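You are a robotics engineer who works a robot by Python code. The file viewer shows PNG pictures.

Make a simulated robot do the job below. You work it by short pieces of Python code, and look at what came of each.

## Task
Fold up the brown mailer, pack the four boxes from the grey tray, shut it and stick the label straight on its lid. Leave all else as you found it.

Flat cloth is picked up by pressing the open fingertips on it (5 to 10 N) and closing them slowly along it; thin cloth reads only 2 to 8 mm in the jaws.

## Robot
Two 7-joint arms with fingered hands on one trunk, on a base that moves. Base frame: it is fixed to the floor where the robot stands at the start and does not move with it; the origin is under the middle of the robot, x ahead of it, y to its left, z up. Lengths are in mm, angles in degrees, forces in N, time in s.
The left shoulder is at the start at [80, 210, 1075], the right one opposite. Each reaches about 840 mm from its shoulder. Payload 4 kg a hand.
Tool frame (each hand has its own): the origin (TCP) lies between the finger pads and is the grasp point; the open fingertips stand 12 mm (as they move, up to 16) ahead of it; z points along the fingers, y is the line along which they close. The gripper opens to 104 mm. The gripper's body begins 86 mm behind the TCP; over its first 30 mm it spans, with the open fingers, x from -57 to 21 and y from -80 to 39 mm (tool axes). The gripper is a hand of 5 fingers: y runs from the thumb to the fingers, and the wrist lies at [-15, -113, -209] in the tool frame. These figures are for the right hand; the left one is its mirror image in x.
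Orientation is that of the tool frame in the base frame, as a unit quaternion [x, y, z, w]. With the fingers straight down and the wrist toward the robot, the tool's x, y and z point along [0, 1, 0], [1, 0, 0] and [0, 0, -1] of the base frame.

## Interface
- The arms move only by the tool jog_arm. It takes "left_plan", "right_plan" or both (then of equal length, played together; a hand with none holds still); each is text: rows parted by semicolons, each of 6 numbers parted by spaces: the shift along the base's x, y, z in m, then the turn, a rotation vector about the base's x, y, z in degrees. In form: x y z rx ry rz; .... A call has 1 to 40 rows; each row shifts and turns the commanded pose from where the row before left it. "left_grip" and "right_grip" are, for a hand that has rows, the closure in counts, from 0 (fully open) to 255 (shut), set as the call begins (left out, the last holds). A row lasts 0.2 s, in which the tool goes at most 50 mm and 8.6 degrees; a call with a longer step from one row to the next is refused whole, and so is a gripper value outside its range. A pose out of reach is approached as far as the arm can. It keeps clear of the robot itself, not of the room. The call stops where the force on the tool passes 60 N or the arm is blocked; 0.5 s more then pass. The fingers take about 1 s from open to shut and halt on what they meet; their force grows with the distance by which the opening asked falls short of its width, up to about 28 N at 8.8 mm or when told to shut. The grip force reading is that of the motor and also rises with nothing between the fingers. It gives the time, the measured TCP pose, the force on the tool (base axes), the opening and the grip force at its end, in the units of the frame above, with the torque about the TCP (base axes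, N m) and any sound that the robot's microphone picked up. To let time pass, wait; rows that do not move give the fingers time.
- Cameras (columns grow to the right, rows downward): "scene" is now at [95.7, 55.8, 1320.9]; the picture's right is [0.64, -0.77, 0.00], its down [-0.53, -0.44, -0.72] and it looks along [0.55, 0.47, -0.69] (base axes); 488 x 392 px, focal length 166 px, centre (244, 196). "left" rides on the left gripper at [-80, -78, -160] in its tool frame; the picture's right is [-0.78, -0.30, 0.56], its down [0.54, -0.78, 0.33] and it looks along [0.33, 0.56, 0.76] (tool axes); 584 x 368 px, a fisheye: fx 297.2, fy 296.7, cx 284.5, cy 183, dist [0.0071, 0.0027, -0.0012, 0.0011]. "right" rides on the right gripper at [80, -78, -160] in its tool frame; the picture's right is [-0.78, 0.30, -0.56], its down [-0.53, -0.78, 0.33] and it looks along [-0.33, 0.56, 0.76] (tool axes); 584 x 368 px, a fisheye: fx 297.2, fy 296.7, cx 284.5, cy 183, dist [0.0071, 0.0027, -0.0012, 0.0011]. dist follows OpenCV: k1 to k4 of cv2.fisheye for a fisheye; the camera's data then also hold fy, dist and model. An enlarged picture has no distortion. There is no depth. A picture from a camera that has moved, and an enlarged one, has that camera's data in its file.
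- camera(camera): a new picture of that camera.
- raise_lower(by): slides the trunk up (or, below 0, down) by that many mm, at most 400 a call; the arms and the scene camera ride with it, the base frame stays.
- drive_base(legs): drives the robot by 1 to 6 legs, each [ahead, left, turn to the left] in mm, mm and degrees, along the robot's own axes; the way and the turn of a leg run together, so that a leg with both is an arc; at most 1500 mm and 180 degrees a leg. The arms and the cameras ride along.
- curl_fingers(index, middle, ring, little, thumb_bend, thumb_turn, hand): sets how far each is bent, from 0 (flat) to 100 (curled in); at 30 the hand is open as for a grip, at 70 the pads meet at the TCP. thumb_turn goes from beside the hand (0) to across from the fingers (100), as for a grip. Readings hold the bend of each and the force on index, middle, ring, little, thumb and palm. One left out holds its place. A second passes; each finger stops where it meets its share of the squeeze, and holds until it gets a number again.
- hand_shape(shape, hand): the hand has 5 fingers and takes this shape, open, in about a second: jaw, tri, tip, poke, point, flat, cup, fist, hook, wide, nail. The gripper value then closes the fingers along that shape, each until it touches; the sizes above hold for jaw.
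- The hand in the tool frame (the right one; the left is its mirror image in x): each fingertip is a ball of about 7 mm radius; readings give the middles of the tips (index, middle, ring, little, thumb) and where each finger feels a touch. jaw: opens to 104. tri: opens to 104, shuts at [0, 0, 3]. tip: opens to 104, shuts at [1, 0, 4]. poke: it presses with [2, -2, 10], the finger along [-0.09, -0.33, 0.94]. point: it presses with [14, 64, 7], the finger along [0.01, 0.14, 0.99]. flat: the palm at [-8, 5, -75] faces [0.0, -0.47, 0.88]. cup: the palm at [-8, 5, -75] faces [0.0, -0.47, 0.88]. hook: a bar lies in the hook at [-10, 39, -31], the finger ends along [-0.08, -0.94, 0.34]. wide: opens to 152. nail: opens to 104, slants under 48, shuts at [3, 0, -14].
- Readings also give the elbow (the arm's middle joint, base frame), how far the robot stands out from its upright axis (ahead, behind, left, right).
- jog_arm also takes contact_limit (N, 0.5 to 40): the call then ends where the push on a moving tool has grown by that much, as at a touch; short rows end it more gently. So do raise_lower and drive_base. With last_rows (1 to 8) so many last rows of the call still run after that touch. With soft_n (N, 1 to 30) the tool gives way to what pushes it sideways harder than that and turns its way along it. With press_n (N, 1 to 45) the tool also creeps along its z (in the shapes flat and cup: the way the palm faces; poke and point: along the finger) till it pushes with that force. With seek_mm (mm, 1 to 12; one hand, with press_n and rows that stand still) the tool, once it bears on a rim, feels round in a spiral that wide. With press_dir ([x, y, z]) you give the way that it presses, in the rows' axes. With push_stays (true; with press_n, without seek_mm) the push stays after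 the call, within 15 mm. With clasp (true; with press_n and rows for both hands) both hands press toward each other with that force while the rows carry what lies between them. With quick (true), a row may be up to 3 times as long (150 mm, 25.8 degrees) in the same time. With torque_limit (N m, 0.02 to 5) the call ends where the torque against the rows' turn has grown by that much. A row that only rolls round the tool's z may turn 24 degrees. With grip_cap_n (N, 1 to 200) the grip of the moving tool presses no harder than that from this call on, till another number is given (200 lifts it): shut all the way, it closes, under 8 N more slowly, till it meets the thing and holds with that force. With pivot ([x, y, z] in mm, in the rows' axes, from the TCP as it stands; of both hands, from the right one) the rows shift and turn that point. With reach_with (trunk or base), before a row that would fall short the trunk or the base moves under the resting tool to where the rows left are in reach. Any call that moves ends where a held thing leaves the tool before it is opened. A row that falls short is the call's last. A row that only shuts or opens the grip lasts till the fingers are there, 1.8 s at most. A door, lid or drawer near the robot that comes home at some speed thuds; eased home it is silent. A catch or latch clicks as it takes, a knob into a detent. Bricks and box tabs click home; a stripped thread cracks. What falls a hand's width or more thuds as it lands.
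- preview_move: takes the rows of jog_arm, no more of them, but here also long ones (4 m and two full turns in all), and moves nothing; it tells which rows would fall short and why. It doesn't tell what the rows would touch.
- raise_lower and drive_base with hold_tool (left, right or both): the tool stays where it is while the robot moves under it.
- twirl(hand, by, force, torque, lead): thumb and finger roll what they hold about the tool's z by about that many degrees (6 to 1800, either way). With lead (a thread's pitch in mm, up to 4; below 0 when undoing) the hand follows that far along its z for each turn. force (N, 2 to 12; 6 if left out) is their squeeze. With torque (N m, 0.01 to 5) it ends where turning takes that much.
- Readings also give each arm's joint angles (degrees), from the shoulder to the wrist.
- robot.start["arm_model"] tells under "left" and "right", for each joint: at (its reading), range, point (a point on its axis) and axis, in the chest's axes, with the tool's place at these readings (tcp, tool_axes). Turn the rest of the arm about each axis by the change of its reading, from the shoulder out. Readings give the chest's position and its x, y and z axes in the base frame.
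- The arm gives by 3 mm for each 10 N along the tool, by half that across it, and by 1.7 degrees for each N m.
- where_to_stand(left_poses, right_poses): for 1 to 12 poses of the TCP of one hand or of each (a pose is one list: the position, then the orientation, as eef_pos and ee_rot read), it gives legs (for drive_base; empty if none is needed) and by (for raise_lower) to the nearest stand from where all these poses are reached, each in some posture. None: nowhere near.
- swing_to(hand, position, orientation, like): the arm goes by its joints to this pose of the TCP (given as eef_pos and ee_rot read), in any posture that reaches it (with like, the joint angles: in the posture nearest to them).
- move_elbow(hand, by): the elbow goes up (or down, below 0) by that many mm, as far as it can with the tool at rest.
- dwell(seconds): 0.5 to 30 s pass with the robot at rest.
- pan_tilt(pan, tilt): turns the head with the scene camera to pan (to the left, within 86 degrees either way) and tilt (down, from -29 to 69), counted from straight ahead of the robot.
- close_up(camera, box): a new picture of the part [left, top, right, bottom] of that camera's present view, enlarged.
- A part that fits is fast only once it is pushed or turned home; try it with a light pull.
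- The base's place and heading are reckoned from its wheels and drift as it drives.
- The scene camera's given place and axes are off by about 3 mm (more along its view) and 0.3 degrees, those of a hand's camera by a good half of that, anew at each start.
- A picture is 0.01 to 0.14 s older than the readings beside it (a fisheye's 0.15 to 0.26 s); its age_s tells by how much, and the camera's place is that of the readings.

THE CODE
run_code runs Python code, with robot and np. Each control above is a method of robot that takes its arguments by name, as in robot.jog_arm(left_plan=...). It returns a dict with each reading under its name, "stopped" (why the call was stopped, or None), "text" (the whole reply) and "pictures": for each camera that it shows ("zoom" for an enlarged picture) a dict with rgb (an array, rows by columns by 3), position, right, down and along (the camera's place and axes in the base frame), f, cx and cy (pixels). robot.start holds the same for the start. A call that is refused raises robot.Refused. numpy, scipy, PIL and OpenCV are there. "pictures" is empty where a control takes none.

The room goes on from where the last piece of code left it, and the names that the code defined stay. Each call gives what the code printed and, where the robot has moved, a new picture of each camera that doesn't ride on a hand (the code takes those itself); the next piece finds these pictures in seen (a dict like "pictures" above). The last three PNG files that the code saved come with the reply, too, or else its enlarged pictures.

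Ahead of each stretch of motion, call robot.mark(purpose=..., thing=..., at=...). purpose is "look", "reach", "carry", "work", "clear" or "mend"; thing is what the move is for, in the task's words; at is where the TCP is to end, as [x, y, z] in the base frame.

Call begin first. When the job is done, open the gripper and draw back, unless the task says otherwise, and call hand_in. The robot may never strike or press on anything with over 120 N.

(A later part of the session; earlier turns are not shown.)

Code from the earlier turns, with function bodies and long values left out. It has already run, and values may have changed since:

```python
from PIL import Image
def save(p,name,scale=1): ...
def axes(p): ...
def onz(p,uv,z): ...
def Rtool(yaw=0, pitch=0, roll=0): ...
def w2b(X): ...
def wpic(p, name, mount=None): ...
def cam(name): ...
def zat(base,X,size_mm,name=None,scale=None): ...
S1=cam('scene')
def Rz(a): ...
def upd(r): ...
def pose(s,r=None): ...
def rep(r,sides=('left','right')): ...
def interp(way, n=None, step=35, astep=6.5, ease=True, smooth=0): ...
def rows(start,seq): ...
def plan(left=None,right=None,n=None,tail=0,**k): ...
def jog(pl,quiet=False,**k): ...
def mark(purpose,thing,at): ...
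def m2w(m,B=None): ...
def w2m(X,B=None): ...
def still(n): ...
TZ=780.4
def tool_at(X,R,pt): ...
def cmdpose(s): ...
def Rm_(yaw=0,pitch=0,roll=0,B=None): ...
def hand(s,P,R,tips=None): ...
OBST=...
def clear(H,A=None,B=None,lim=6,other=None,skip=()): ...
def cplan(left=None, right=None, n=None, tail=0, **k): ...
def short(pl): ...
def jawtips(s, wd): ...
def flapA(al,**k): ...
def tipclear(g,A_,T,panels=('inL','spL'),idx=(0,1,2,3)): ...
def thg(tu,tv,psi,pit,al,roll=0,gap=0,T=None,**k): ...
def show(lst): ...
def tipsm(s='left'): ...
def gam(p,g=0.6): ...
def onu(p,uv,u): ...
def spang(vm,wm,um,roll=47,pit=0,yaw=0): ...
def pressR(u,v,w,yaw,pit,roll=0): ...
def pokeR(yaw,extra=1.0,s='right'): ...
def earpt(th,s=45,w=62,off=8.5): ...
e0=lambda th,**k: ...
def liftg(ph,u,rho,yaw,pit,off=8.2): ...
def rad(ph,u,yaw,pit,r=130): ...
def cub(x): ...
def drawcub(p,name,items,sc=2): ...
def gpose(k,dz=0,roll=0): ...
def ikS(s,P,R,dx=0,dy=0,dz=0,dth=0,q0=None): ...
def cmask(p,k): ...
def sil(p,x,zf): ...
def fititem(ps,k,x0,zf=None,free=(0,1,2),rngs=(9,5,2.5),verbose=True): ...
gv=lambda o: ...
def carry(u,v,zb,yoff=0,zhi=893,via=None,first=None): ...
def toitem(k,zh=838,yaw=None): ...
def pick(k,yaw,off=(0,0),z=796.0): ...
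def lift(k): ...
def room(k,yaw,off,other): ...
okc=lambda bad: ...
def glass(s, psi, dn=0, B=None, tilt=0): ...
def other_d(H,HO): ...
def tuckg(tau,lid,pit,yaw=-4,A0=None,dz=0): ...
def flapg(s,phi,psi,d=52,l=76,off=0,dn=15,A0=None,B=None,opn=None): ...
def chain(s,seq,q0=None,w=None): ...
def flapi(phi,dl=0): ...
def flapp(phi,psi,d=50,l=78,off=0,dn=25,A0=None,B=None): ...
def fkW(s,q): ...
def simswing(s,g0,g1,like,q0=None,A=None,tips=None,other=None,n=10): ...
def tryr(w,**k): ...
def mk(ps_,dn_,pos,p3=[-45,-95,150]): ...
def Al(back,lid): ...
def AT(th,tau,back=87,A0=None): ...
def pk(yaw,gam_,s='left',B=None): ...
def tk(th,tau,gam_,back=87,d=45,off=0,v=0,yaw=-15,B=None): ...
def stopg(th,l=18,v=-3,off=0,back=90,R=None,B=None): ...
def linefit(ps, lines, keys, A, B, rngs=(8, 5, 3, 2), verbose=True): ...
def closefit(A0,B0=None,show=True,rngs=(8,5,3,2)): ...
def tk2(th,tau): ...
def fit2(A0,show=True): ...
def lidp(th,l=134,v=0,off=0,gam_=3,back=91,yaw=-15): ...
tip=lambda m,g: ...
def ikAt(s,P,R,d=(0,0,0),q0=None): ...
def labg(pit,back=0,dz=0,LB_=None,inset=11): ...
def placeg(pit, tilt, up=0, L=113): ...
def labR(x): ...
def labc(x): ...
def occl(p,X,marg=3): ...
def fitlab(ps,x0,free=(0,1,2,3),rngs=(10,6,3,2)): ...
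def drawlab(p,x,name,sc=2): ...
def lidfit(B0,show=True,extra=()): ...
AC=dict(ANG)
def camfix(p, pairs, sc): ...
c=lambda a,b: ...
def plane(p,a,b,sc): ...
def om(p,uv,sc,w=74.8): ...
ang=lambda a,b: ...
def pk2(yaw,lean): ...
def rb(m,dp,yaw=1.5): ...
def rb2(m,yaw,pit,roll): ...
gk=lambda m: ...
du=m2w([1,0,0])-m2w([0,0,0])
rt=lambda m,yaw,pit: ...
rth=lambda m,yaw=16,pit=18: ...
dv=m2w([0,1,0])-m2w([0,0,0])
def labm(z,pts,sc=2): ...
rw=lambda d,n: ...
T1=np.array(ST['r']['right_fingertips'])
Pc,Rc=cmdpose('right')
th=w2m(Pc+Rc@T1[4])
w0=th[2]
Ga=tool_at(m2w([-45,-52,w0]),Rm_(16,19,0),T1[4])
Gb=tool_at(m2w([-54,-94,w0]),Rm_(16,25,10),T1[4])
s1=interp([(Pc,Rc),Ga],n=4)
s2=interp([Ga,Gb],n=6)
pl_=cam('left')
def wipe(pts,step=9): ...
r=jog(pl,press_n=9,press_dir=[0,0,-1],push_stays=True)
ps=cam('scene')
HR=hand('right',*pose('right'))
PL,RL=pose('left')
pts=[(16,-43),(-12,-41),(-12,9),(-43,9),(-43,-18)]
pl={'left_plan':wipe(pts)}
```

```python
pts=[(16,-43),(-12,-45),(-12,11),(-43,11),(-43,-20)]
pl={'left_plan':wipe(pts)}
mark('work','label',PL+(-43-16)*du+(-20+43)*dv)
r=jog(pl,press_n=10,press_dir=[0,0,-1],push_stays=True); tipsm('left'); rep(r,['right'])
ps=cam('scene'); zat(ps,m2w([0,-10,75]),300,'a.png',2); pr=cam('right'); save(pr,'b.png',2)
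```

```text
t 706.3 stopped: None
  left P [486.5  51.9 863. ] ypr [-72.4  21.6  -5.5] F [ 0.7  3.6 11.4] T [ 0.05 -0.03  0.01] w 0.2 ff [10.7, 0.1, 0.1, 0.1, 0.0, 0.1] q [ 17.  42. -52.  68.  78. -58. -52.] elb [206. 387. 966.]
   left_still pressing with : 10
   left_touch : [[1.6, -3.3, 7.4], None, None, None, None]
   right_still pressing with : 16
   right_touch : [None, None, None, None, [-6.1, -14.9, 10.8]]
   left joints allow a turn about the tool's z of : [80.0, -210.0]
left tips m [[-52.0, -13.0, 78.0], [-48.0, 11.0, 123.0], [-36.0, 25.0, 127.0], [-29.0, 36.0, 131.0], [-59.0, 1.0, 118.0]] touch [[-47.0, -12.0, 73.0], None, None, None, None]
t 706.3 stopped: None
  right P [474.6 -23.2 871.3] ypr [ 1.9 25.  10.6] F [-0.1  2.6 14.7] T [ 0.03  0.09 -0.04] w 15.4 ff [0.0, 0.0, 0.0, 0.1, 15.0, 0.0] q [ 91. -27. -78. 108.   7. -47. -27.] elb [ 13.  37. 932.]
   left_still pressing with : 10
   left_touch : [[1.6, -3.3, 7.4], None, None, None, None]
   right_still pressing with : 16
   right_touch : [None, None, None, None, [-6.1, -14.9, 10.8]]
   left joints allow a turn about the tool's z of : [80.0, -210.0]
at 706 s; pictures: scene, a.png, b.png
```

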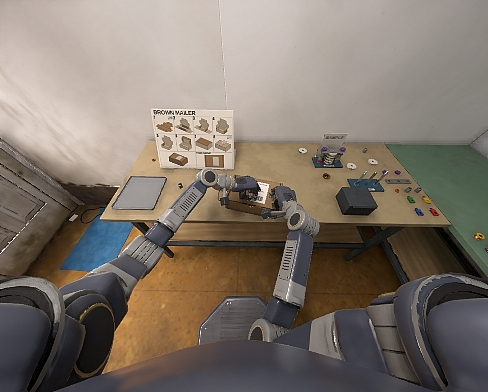

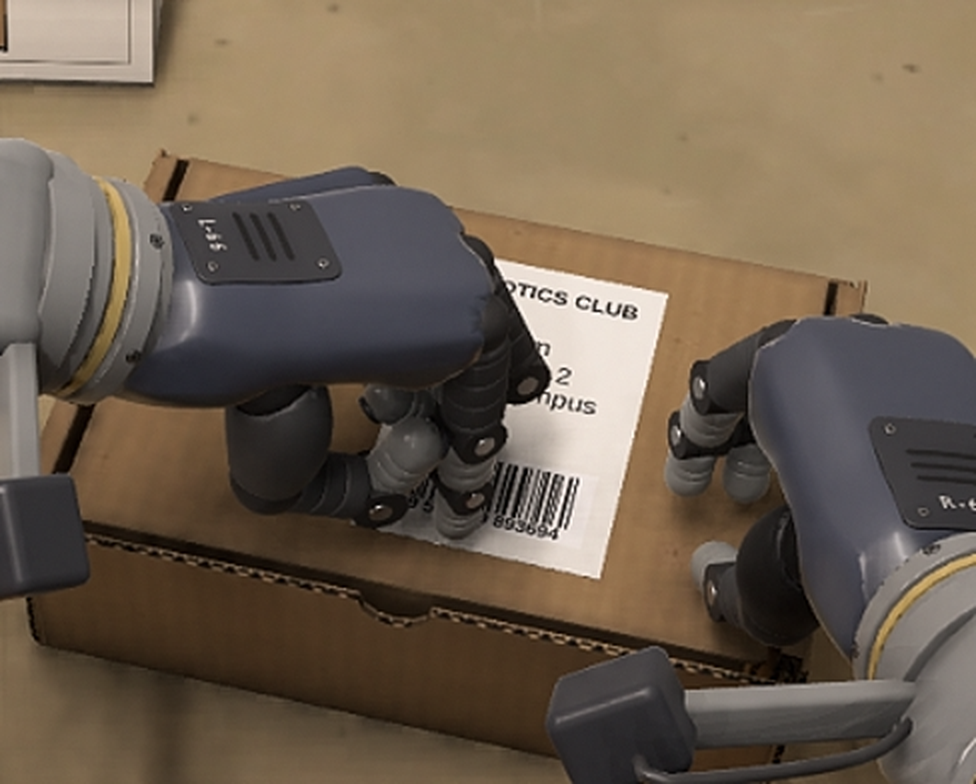

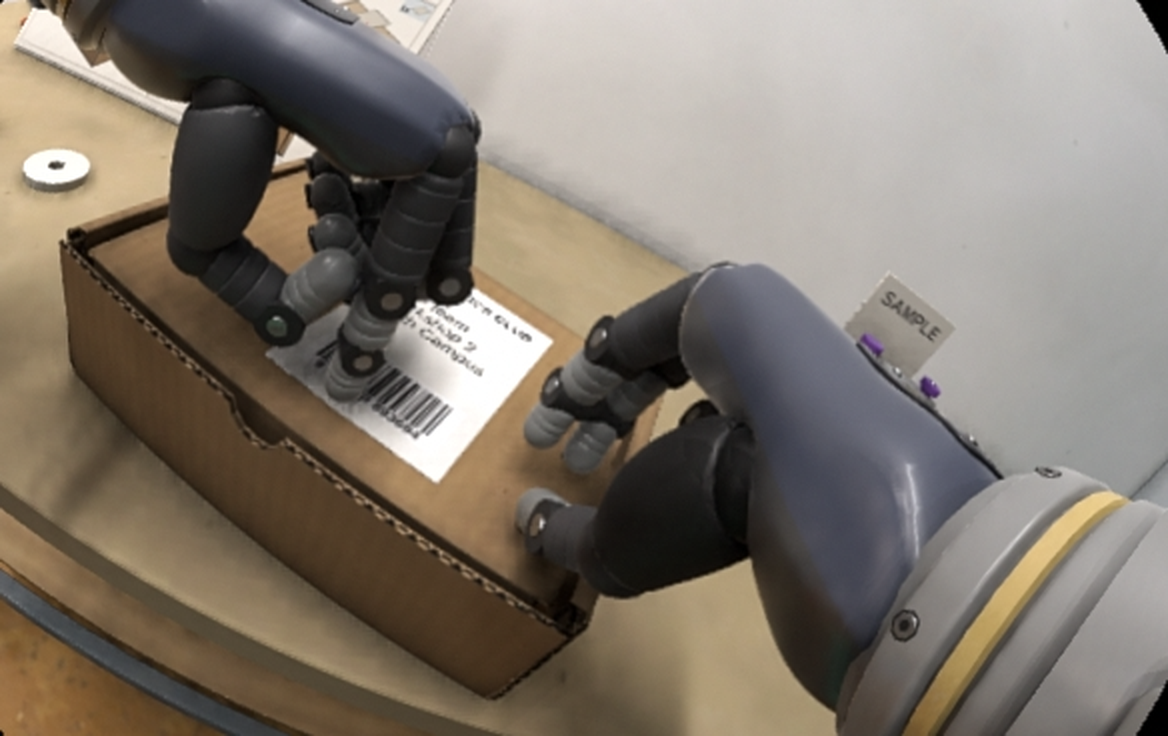

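```python
PL,RL=pose('left'); PR,RR=pose('right')
L1=(PL+np.array([-2,4,35.]),RL); R1=(PR+np.array([-3,-3,35.]),RR)
L2=(PL+np.array([-60,150,130.]),Rz(25)@RL); R2=(PR+np.array([-60,-130,120.]),Rtool(5,20,5))
pl,sq=cplan(left=[L1,L2],right=[R1,R2],n=12)
print(short(pl))
for a,b in zip(sq['left'],sq['right']):
    print(np.round(a[0]),np.round(b[0]),clear(hand('left',*a),AC,lim=25),'|',clear(hand('right',*b),AC,lim=25))
print(robot.preview_move(**pl)['text'][:1500])
```

```text
every row is in reach
[486.  50. 861.] [474. -25. 867.] front:thumb 20; lid:index_tip -2; tuck:index_tip 14; | front:thumb 7; lid:thumb_tip -0; tuck:thumb 8; dustR:thumb_tip 7; earFR:thumb 13; outR:thumb 14; spR:thumb 8; inR:thumb 8;
[485.  52. 875.] [473. -26. 881.] front:index_tip 24; lid:index_tip 13; tuck:index_tip 21; | front:thumb 19; lid:thumb_tip 13; tuck:thumb 20; dustR:thumb_tip 17; earFR:thumb_tip 20; outR:thumb_tip 20; spR:thumb_tip 15; inR:thumb_tip 15;
[484.  56. 898.] [472. -26. 901.]  | 
[477.  74. 910.] [466. -39. 915.]  | 
[470.  93. 922.] [458. -56. 926.]  | 
[462. 112. 934.] [451. -73. 937.]  | 
[455. 131. 947.] [443. -90. 949.]  | 
[447. 149. 959.] [ 436. -106.  960.]  | 
[440. 168. 971.] [ 428. -123.  971.]  | 
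[433. 186. 983.] [ 421. -139.  982.]  | 
[428. 198. 990.] [ 416. -150.  989.]  | 
[426. 202. 993.] [ 415. -153.  991.]  | 
every row is in reach
left fingertips at the last pose, as now bent (base frame): [[346.0, 621.0, 991.0], [335.0, 643.0, 1034.0], [336.0, 660.0, 1039.0], [337.0, 673.0, 1043.0], [332.0, 627.0, 1030.0]]
right fingertips at the last pose, as now bent (base frame): [[500.0, 311.0, 993.0], [509.0, 296.0, 992.0], [485.0, 258.0, 1038.0], [488.0, 246.0, 1043.0], [481.0, 290.0, 985.0]]
at 706 s; pictures: scene
```

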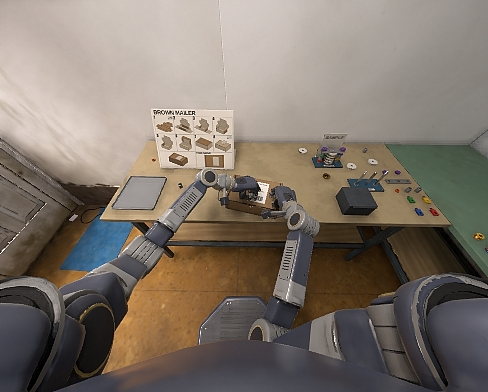

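```python
mark('clear','mailer',R2[0])
plA,_=cplan(left=[L1],right=[R1],n=3)
r=jog(plA,quiet=True); print(r['stopped'])
plB,_=plan(left=[L2],right=[R2],n=8); print(short(plB))
r=jog(plB,left_grip=0,right_grip=0)
ps=cam('scene'); zs=zat(ps,m2w([0,-10,70]),300,'a.png',2); pr=cam('right'); pl_=cam('left'); zr=zat(pr,m2w([0,0,60]),300,'b.png',2); zl=zat(pl_,m2w([0,0,60]),300,'c.png',2)
```

```text
None
right hand would fall short: row 4, 5, 6, 7, 8 (row 4: joint 1 at its end (1 is at the shoulder); short by 28.0 mm and 1.0 degrees; another posture of
t 709.4 stopped: None
  left P [453.5 129.5 945. ] ypr [-60.   22.   -5.4] F [-0.7 -1.3 -0.7] T [0.01 0.   0.06] w 0.2 ff [0.1, 0.0, 0.1, 0.0, 0.0, 0.0] q [ 36.  36. -53.  96.  66. -67. -30.] elb [156. 429. 948.]
  right P [450.9 -68.7 936.2] ypr [ 3.2 23.3  8.7] F [-0.2 -0.6  0. ] T [ 0.01  0.02 -0.02] w 102.2 ff [0.0, 0.0, 0.0, 0.0, 0.1, 0.0] q [107. -26. -89. 121.   7. -68. -28.] elb [ 48.  29. 929.]
   right hand out of reach, approached as far as the arm can : row 4 (row 4: joint 1 at its end (1 is at the shoulder); short by 23.0 mm and 1.0 degrees)
   left joints allow a turn about the tool's z of : [160.0, -110.0]
   right joints allow a turn about the tool's z of : [80.0, 0.0]
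at 709 s; pictures: scene, a.png, b.png, c.png
```

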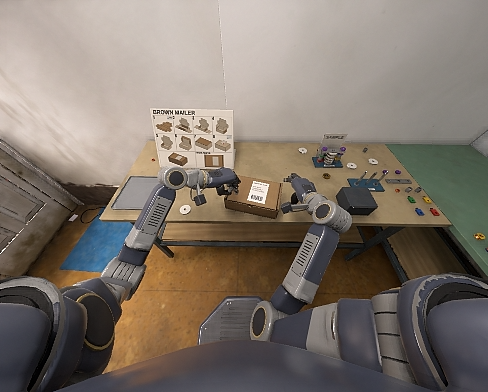

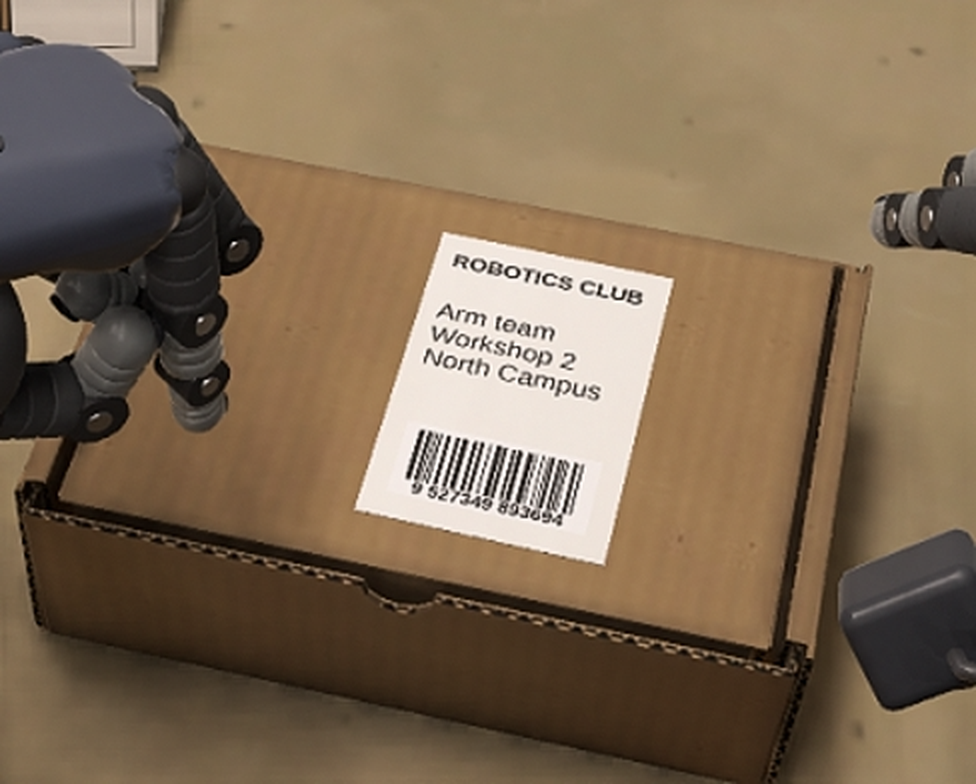

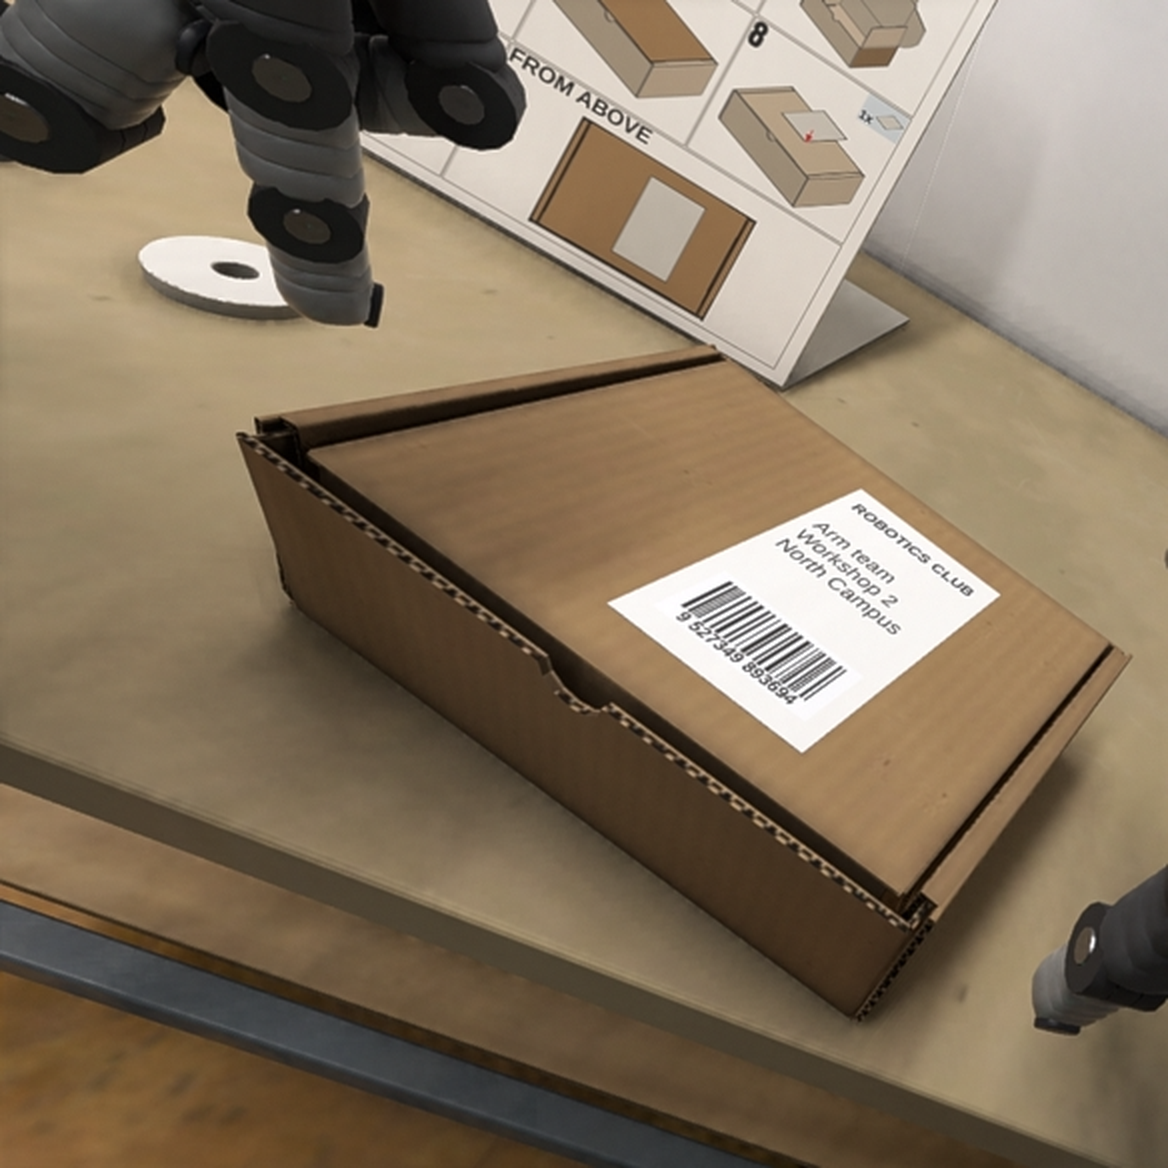

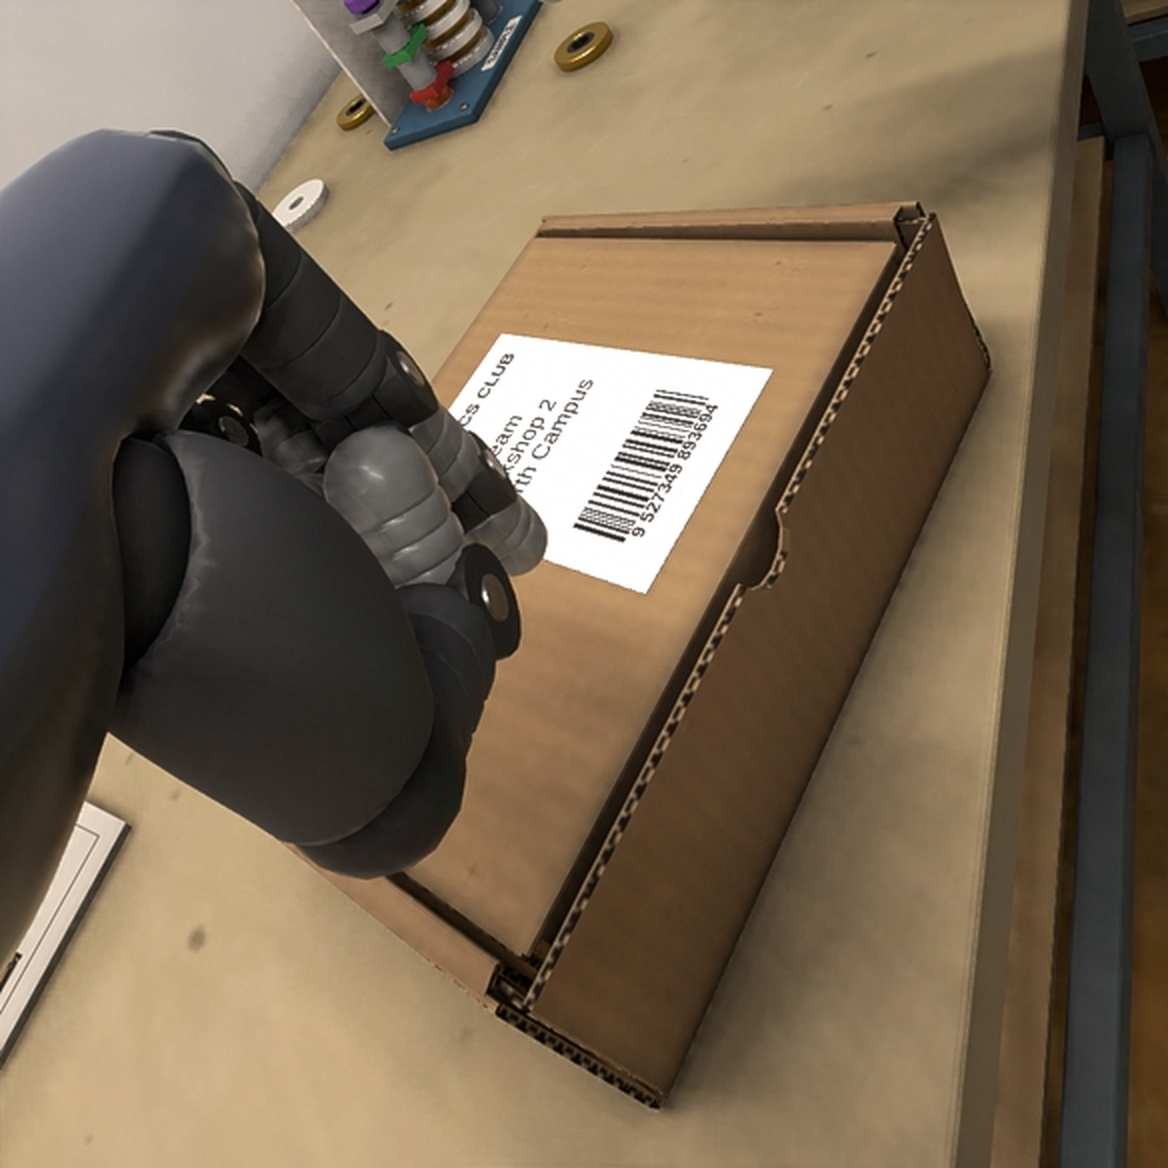

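```python
import cv2
lidc=np.array([om(zr,p,2,w) for p,w in (((312,452),72.2),((725,362),75),((1113,645),75),((900,897),72.2))])
labc=np.array([om(zr,p,2,w) for p,w in (((608,603),72.8),((861,489),75),((999,595),75),((803,751),72.8))])
print(np.round(lidc,1)); print(np.round(labc,1))
def dirs(c): 
    a=[np.degrees(np.arctan2(*(c[1]-c[0])[[1,0]])),np.degrees(np.arctan2(*(c[2]-c[3])[[1,0]])),np.degrees(np.arctan2(*(c[1]-c[2])[[1,0]]))-90,np.degrees(np.arctan2(*(c[0]-c[3])[[1,0]]))-90]; return np.round(a,1),round(np.mean(a),2)
print(dirs(lidc),dirs(labc),'centre offset',np.round(labc.mean(0)-lidc.mean(0),1))
print(list(robot.start['pictures'].keys()))
p0=wpic(robot.start['pictures']['scene'],'scene')
def top(p,z=TZ+3,x=(380,1100),y=(-950,850),s=0.65):
    xs=np.arange(x[1],x[0],-1/s); ys=np.arange(y[1],y[0],-1/s)
    X=np.stack(np.meshgrid(xs,ys,indexing='ij'),-1); X=np.concatenate([X,np.full(X.shape[:2]+(1,),z)],-1)-p['position']
    A=axes(p); c=X@A.T; u=p['cx']+p['f']*c[...,0]/c[...,2]; v=p['cy']+p['f']*c[...,1]/c[...,2]
    return cv2.remap(p['rgb'],u.astype('f4'),v.astype('f4'),cv2.INTER_CUBIC)
Image.fromarray(np.vstack([top(p0),top(ps)])).save('a.png')
```

```text
[[ -72.4  103.3   72.2]
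 [  73.3  105.1   75. ]
 [  76.  -109.5   75. ]
 [ -74.4 -107.3   72.2]]
[[-55.4  18.1  72.8]
 [ 58.4  17.1  75. ]
 [ 56.4 -58.1  75. ]
 [-56.3 -56.5  72.8]]
(array([ 0.7, -0.8,  0.7, -0.5]), np.float64(0.01)) (array([-0.5, -0.8, -1.5, -0.7]), np.float64(-0.88)) centre offset [  0.2 -17.8   0.3]
['scene', 'right', 'left']
at 709 s; pictures: a.png
```

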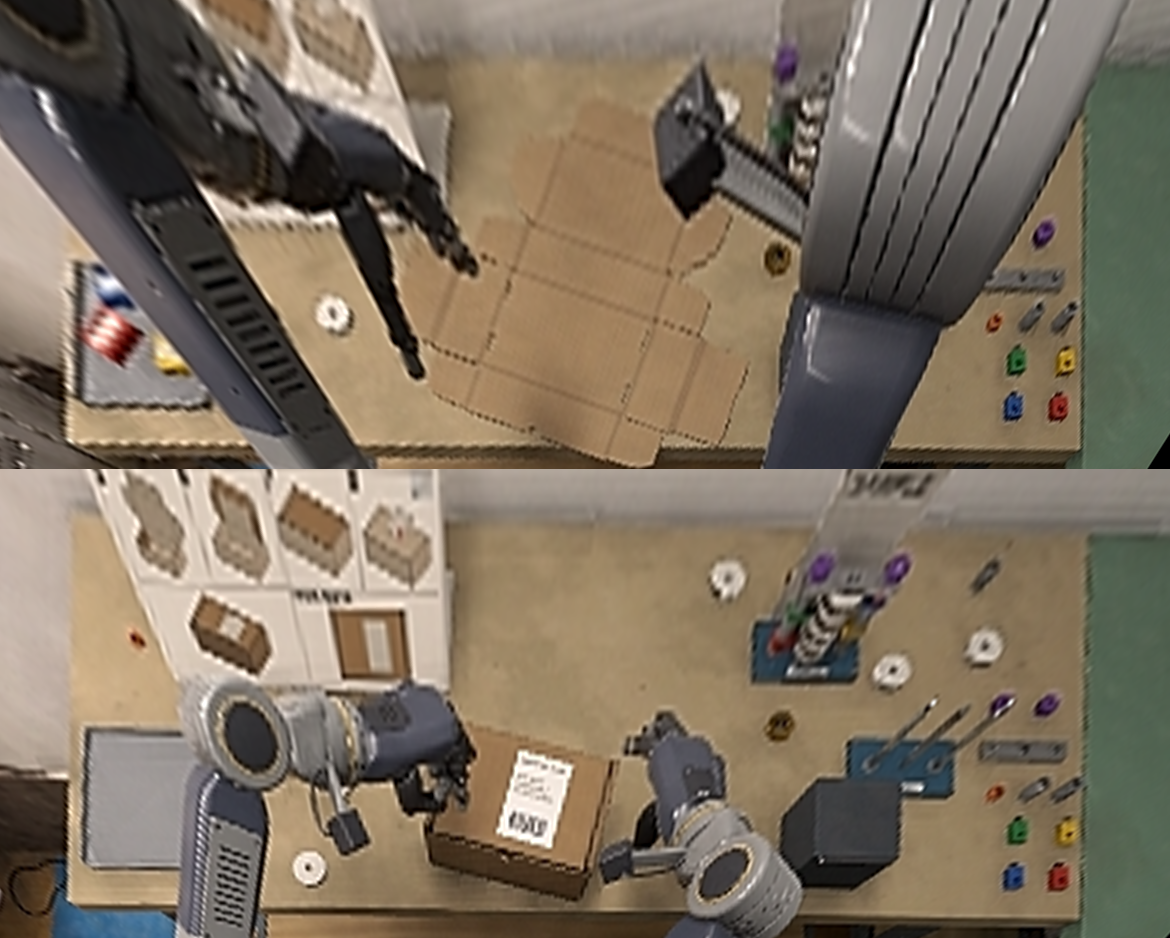

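```python
import glob, os
fs=sorted(glob.glob('*.png'),key=os.path.getmtime); print(len(fs),fs[:40],fs[-10:])
pics={k:v for k,v in globals().items() if isinstance(v,dict) and 'rgb' in v}
print([(k,v.get('name'),v['rgb'].shape[:2],np.round(v['position']).tolist()) for k,v in pics.items()])
print(OBST)
save(robot.start['pictures']['scene'],'a.png',2.4); save(robot.start['pictures']['left'],'b.png',2); save(robot.start['pictures']['right'],'c.png',2)
```

```text
3 ['b.png', 'c.png', 'a.png'] ['b.png', 'c.png', 'a.png']
[('z1', 'right', (584, 584), [462.0, -157.0, 995.0]), ('z2', 'scene', (392, 488), [108.0, -2.0, 1430.0]), ('z3', 'right', (584, 584), [393.0, -159.0, 963.0]), ('L0', None, (368, 584), [307.0, 381.0, 1132.0]), ('R0', None, (368, 584), [342.0, 156.0, 1159.0]), ('S0', None, (392, 488), [96.0, 56.0, 1321.0]), ('p', 'right', (584, 584), [409.0, 66.0, 954.0]), ('zr', 'right', (584, 584), [314.0, -13.0, 1063.0]), ('zs', 'scene', (392, 488), [59.0, 103.0, 1430.0]), ('zl', 'left', (584, 584), [331.0, 210.0, 1071.0]), ('zA', None, (584, 584), [307.0, 381.0, 1132.0]), ('zB', None, (584, 584), [342.0, 156.0, 1159.0]), ('zC', 'scene', (392, 488), [109.0, -2.0, 1429.0]), ('z', 'scene', (392, 488), [156.0, 233.0, 1429.0]), ('zh', None, (392, 488), [96.0, 56.0, 1321.0]), ('zt', None, (584, 584), [307.0, 381.0, 1132.0]), ('zt2', None, (584, 584), [307.0, 381.0, 1132.0]), ('zh2', None, (392, 488), [96.0, 56.0, 1321.0]), ('S1', 'scene', (392, 488), [108.0, 1.0, 1427.0]), ('zc1', None, (584, 584), [164.0, 733.0, 1251.0]), ('zc2', 'scene', (392, 488), [156.0, 232.0, 1430.0]), ('zb', 'right', (584, 584), [348.0, 133.0, 1007.0]), ('ps', 'scene', (392, 488), [59.0, 103.0, 1430.0]), ('S3', 'scene', (392, 488), [108.0, -1.0, 1428.0]), ('S4', 'scene', (392, 488), [110.0, -2.0, 1427.0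]), ('R4', 'right', (368, 584), [488.0, -152.0, 973.0]), ('S5', 'scene', (392, 488), [108.0, -2.0, 1428.0]), ('S6', 'scene', (392, 488), [109.0, -1.0, 1427.0]), ('R6', 'right', (368, 584), [318.0, -112.0, 964.0]), ('L6', 'left', (368, 584), [496.0, 353.0, 942.0]), ('L7', 'left', (368, 584), [495.0, 353.0, 941.0]), ('S7', 'scene', (392, 488), [108.0, -1.0, 1427.0]), ('L8', 'left', (368, 584), [524.0, 218.0, 882.0]), ('S8', 'scene', (392, 488), [107.0, -2.0, 1428.0]), ('S9', 'scene', (392, 488), [108.0, -2.0, 1428.0]), ('L9', 'left', (368, 584), [524.0, 217.0, 882.0]), ('S10', 'scene', (392, 488), [107.0, -1.0, 1429.0]), ('L10', 'left', (368, 584), [500.0, 251.0, 966.0]), ('S11', 'scene', (392, 488), [107.0, -2.0, 1429.0]), ('zz', 'scene', (392, 488), [160.0, 231.0, 1430.0]), ('L11', 'left', (368, 584), [497.0, 255.0, 956.0]), ('S12', 'scene', (392, 488), [106.0, -2.0, 1429.0]), ('L12', 'left', (368, 584), [387.0, 244.0, 926.0]), ('L13', 'left', (368, 584), [509.0, 243.0, 934.0]), ('S13', 'scene', (392, 488), [107.0, -2.0, 1428.0]), ('zd', 'scene', (392, 488), [107.0, -2.0, 1428.0]), ('zrw', 'right', (584, 584), [220.0, -216.0, 1159.0]), ('S14', 'scene', (392, 488), [105.0, -3.0, 1428.0]), ('L14', 'left', (368, 584), [377.0, 94.0, 946.0]), ('R14', 'right', (368, 584), [67.0, -187.0, 874.0]), ('S15', 'scene', (392, 488), [105.0, -3.0, 1429.0]), ('R15', 'right', (368, 584), [269.0, -313.0, 964.0]), ('S16', 'scene', (392, 488), [106.0, -3.0, 1428.0]), ('L16', 'left', (368, 584), [382.0, 95.0, 947.0]), ('S17', 'scene', (392, 488), [106.0, -3.0, 1428.0]), ('R17', 'right', (368, 584), [423.0, -232.0, 980.0]), ('S18', 'scene', (392, 488), [108.0, -1.0, 1428.0]), ('L18', 'left', (368, 584), [198.0, 302.0, 1008.0]), ('S19', 'scene', (392, 488), [107.0, -1.0, 1428.0]), ('S20', 'scene',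 (392, 488), [107.0, -1.0, 1428.0]), ('S21', 'scene', (392, 488), [108.0, -1.0, 1428.0]), ('L21', 'left', (368, 584), [214.0, 398.0, 791.0]), ('S22', 'scene', (392, 488), [106.0, -1.0, 1428.0]), ('L22', 'left', (368, 584), [225.0, 328.0, 788.0]), ('S23', 'scene', (392, 488), [106.0, -1.0, 1428.0]), ('R23', 'right', (368, 584), [436.0, -168.0, 950.0]), ('S24', 'scene', (392, 488), [109.0, -2.0, 1428.0]), ('bs', 'scene', (392, 488), [110.0, -2.0, 1431.0]), ('bl', 'left', (368, 584), [529.0, 220.0, 969.0]), ('br', 'right', (368, 584), [462.0, -158.0, 994.0]), ('z4', 'scene', (392, 488), [110.0, -2.0, 1431.0]), ('l', 'left', (368, 584), [467.0, 187.0, 944.0]), ('r_', 'right', (368, 584), [310.0, -496.0, 1108.0]), ('zT', 'scene', (392, 488), [109.0, -2.0, 1429.0]), ('zS', 'scene', (392, 488), [159.0, 233.0, 1430.0]), ('zl_', 'left', (584, 584), [697.0, 475.0, 999.0]), ('zs_', 'scene', (392, 488), [159.0, 233.0, 1430.0]), ('zy', 'left', (584, 584), [479.0, 473.0, 1044.0]), ('z_', 'left', (584, 584), [605.0, 553.0, 995.0]), ('zK', 'scene', (392, 488), [159.0, 229.0, 1429.0]), ('zK2', 'scene', (392, 488), [159.0, 229.0, 1429.0]), ('zb_', 'scene', (392, 488), [160.0, 231.0, 1429.0]), ('zg', 'scene', (392, 488), [156.0, 232.0, 1432.0]), ('zD', 'scene', (392, 488), [57.0, 103.0, 1431.0]), ('pl_', 'left', (368, 584), [331.0, 210.0, 1071.0]), ('rc', 'right', (368, 584), [250.0, -316.0, 884.0]), ('zc', 'scene', (392, 488), [57.0, 103.0, 1431.0]), ('zR', 'right', (584, 584), [368.0, 128.0, 1007.0]), ('zL', 'left', (584, 584), [476.0, 128.0, 990.0]), ('cR', 'right', (584, 584), [384.0, 182.0, 923.0]), ('cD', 'scene', (392, 488), [60.0, 103.0, 1429.0]), ('cL', 'left', (584, 584), [431.0, 282.0, 1055.0]), ('zl2', 'left', (584, 584), [430.0, 282.0, 1055.0]), ('zr2', 'right', (584, 584), [382.0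, 183.0, 925.0]), ('pa', 'left', (584, 584), [431.0, 282.0, 1055.0]), ('pb', 'right', (584, 584), [384.0, 182.0, 923.0]), ('pr', 'right', (368, 584), [314.0, -13.0, 1063.0]), ('za', 'left', (584, 584), [477.0, 128.0, 992.0]), ('p0', 'scene', (392, 488), [-44.0, -204.0, 1320.0])]
{'dispenser': ([420, -478, 780.4], [572, -349, 856.4]), 'washer1': ([597, 300, 780.4], [649, 352, 789.4]), 'washer2': ([460, 345, 780.4], [512, 397, 789.4]), 'card': ([752, 153, 780.4], [930, 580, 850]), 'card2': ([790, 153, 850], [930, 580, 920]), 'card3': ([830, 153, 920], [940, 580, 1045])}
at 709 s; pictures: a.png, b.png, c.png
```

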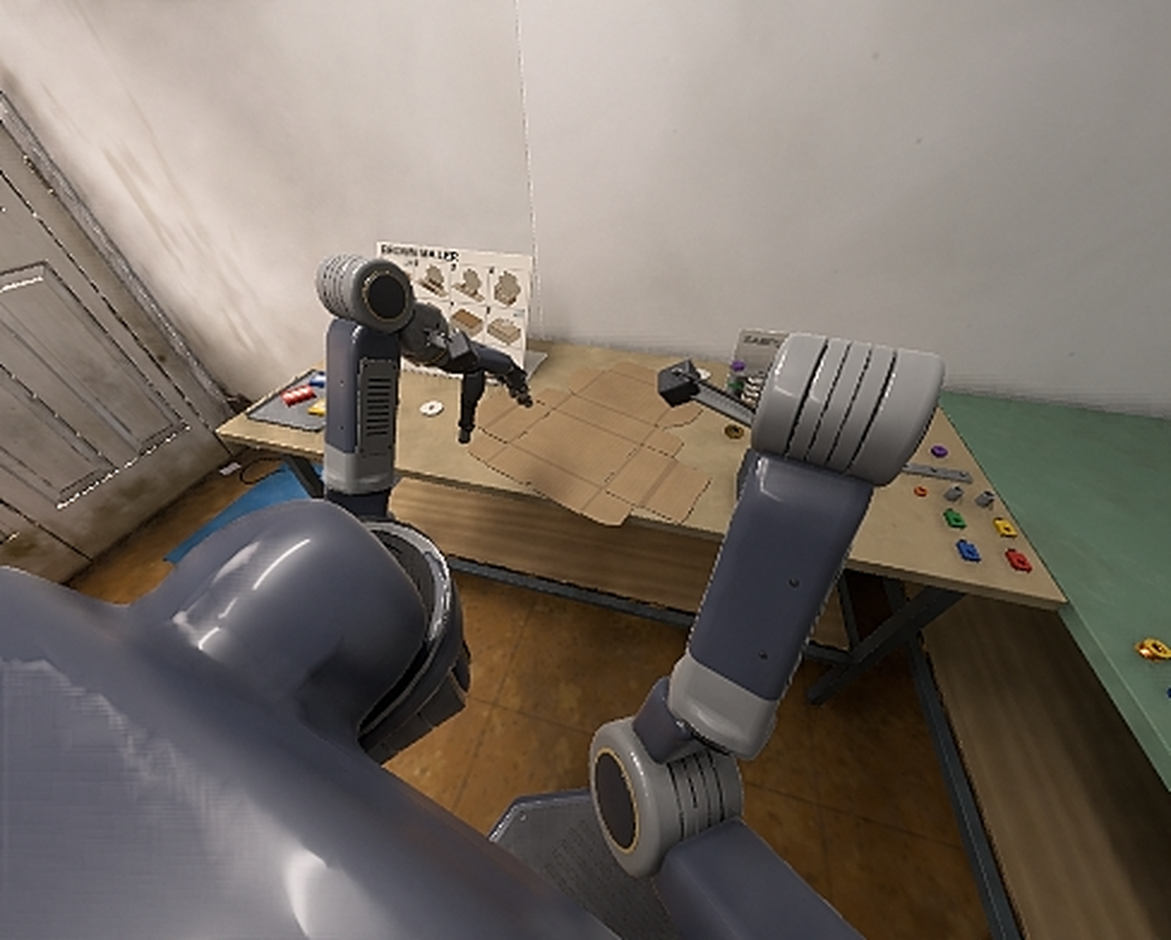

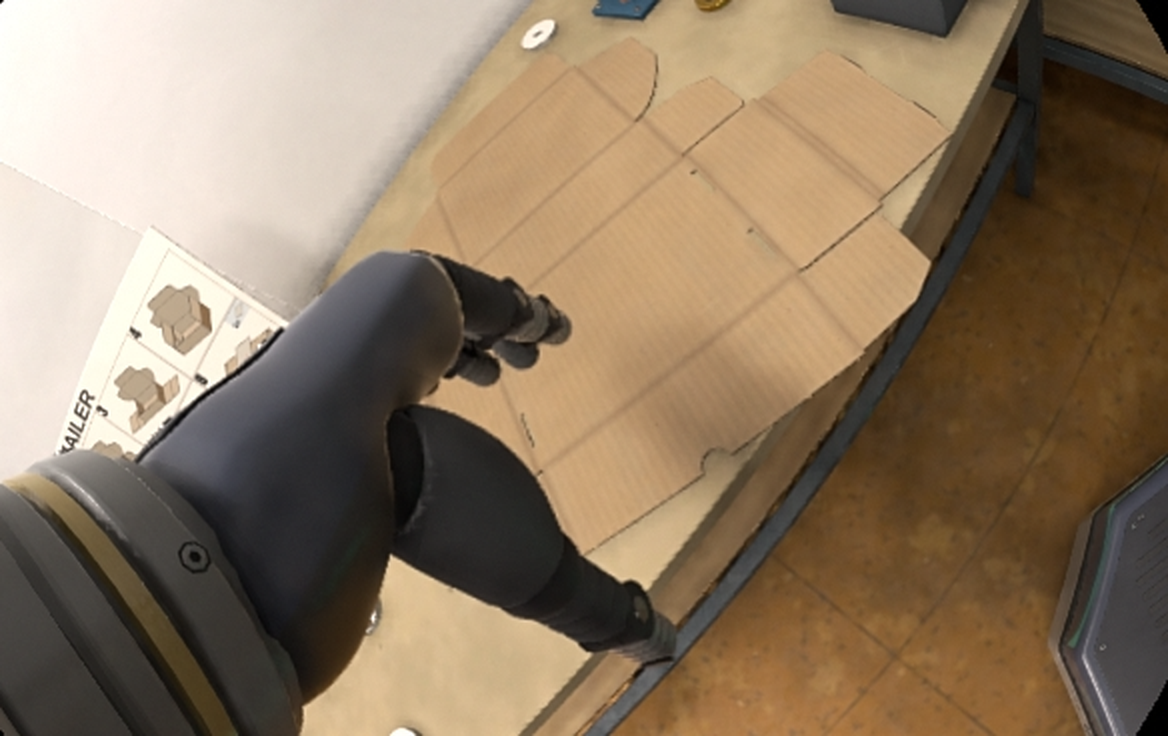

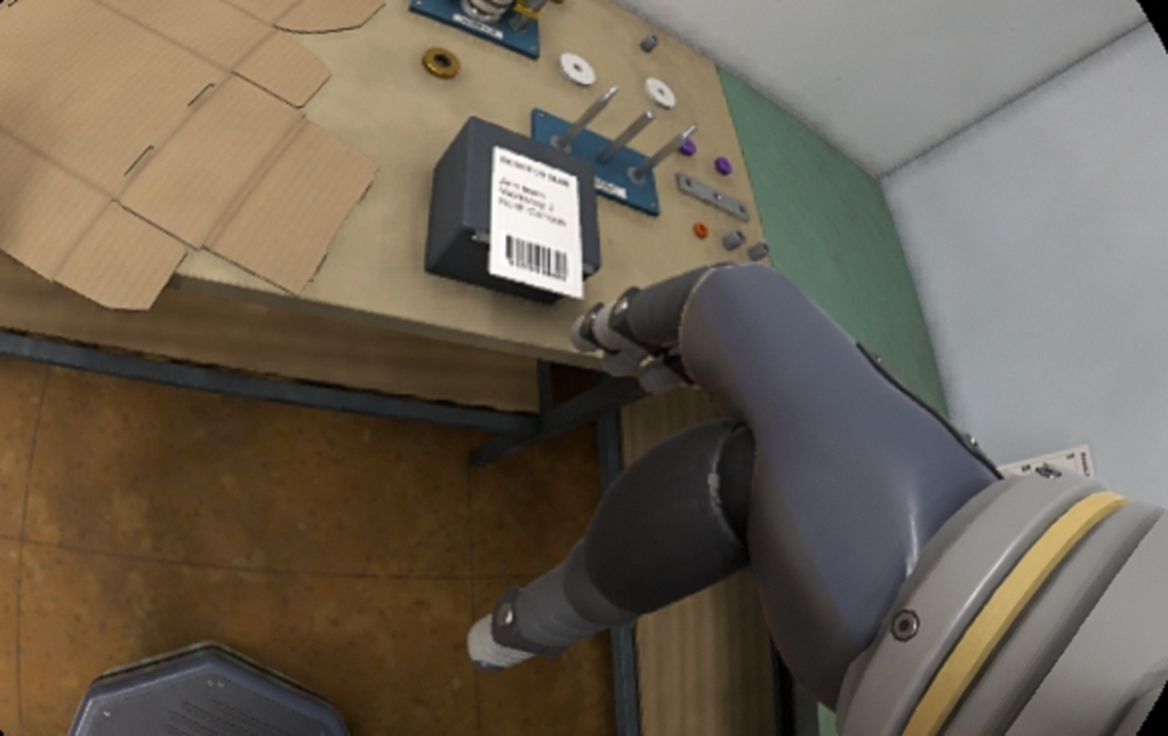

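```python
print('washer1 now',np.round(onz(zr,np.array([235,268])/2,TZ+5)),'was (623,326); washer2 now (486,375) was (486,371)')
PL,RL=pose('left'); L3=(PL+np.array([-50,70,50.]),RL)
pl,sq=plan(left=[L3],n=4); print(short(pl), clear(hand('left',*L3),AC,lim=60))
print('right', clear(hand('right',*pose('right')),AC,lim=120)); print('left', clear(hand('left',*pose('left')),AC,lim=120))
PR,RR=pose('right')
for d in ([-40,0,0],[-60,0,30],[-60,-20,20],[-80,0,0]): print(d,short(plan(right=[(PR+np.array(d,float),RR)],n=4)[0]))
```

```text
washer1 now [623. 330. 785.] was (623,326); washer2 now (486,375) was (486,371)
every row is in reach 
right front:thumb_tip 62; back:middle_tip 114; lid:thumb_tip 73; tuck:thumb_tip 75; dustR:thumb_tip 75; earFR:thumb_tip 64; earBR:middle_tip 99; outR:thumb_tip 62; spR:thumb_tip 63; inR:thumb_tip 67;
left front:index_tip 80; lid:index_tip 87; tuck:index_tip 87; dustL:index_tip 103; earFL:index_tip 102; outL:index_tip 101; spL:index_tip 99; inL:index_tip 99;
[-40, 0, 0] every row is in reach
[-60, 0, 30] every row is in reach
[-60, -20, 20] every row is in reach
[-80, 0, 0] every row is in reach
at 709 s; pictures: scene
```

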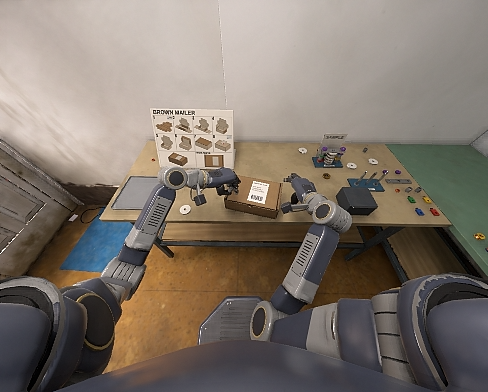

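```python
R3=(PR+np.array([-85,-10,35.]),RR)
pl,sq=plan(left=[L3],right=[R3],n=4); s=short(pl); print(s)
if 'every row' in s:
    mark('clear','mailer',L3[0])
    r=jog(pl,quiet=True); print(r['stopped'])
    r=upd(robot.hand_shape(shape='jaw',hand='left')); rep(r)
    print('right', clear(hand('right',*pose('right')),AC,lim=120)); print('left', clear(hand('left',*pose('left')),AC,lim=120))
    ps=cam('scene'); zs=zat(ps,m2w([0,-10,60]),340,'b.png',2)
    Image.fromarray(np.vstack([top(S1),top(ps)])).save('a.png')
    pr=cam('right'); zr=zat(pr,m2w([0,0,50]),300,'c.png',2)
```

```text
every row is in reach
None
t 711.6 stopped: None
  left P [407.4 198.  995.8] ypr [-60.   21.9  -5.6] F [ 0.3  0.8 -0.4] T [-0.02  0.01 -0.02] w 94.6 ff [0.1, 0.0, 0.0, 0.1, 0.0, 0.1] q [ 48.  36. -48. 108.  73. -82. -28.] elb [129. 449. 947.]
  right P [365.2 -81.8 972.9] ypr [ 3.  23.4  8.5] F [-0.1 -0.7  0.2] T [-0.03  0.   -0.02] w 102.2 ff [0.0, 0.0, 0.1, 0.0, 0.1, 0.1] q [ 89. -28. -67. 139.  13. -79. -32.] elb [ 11.  42. 936.]
right 
left
at 712 s; pictures: scene, b.png, a.png, c.png
```

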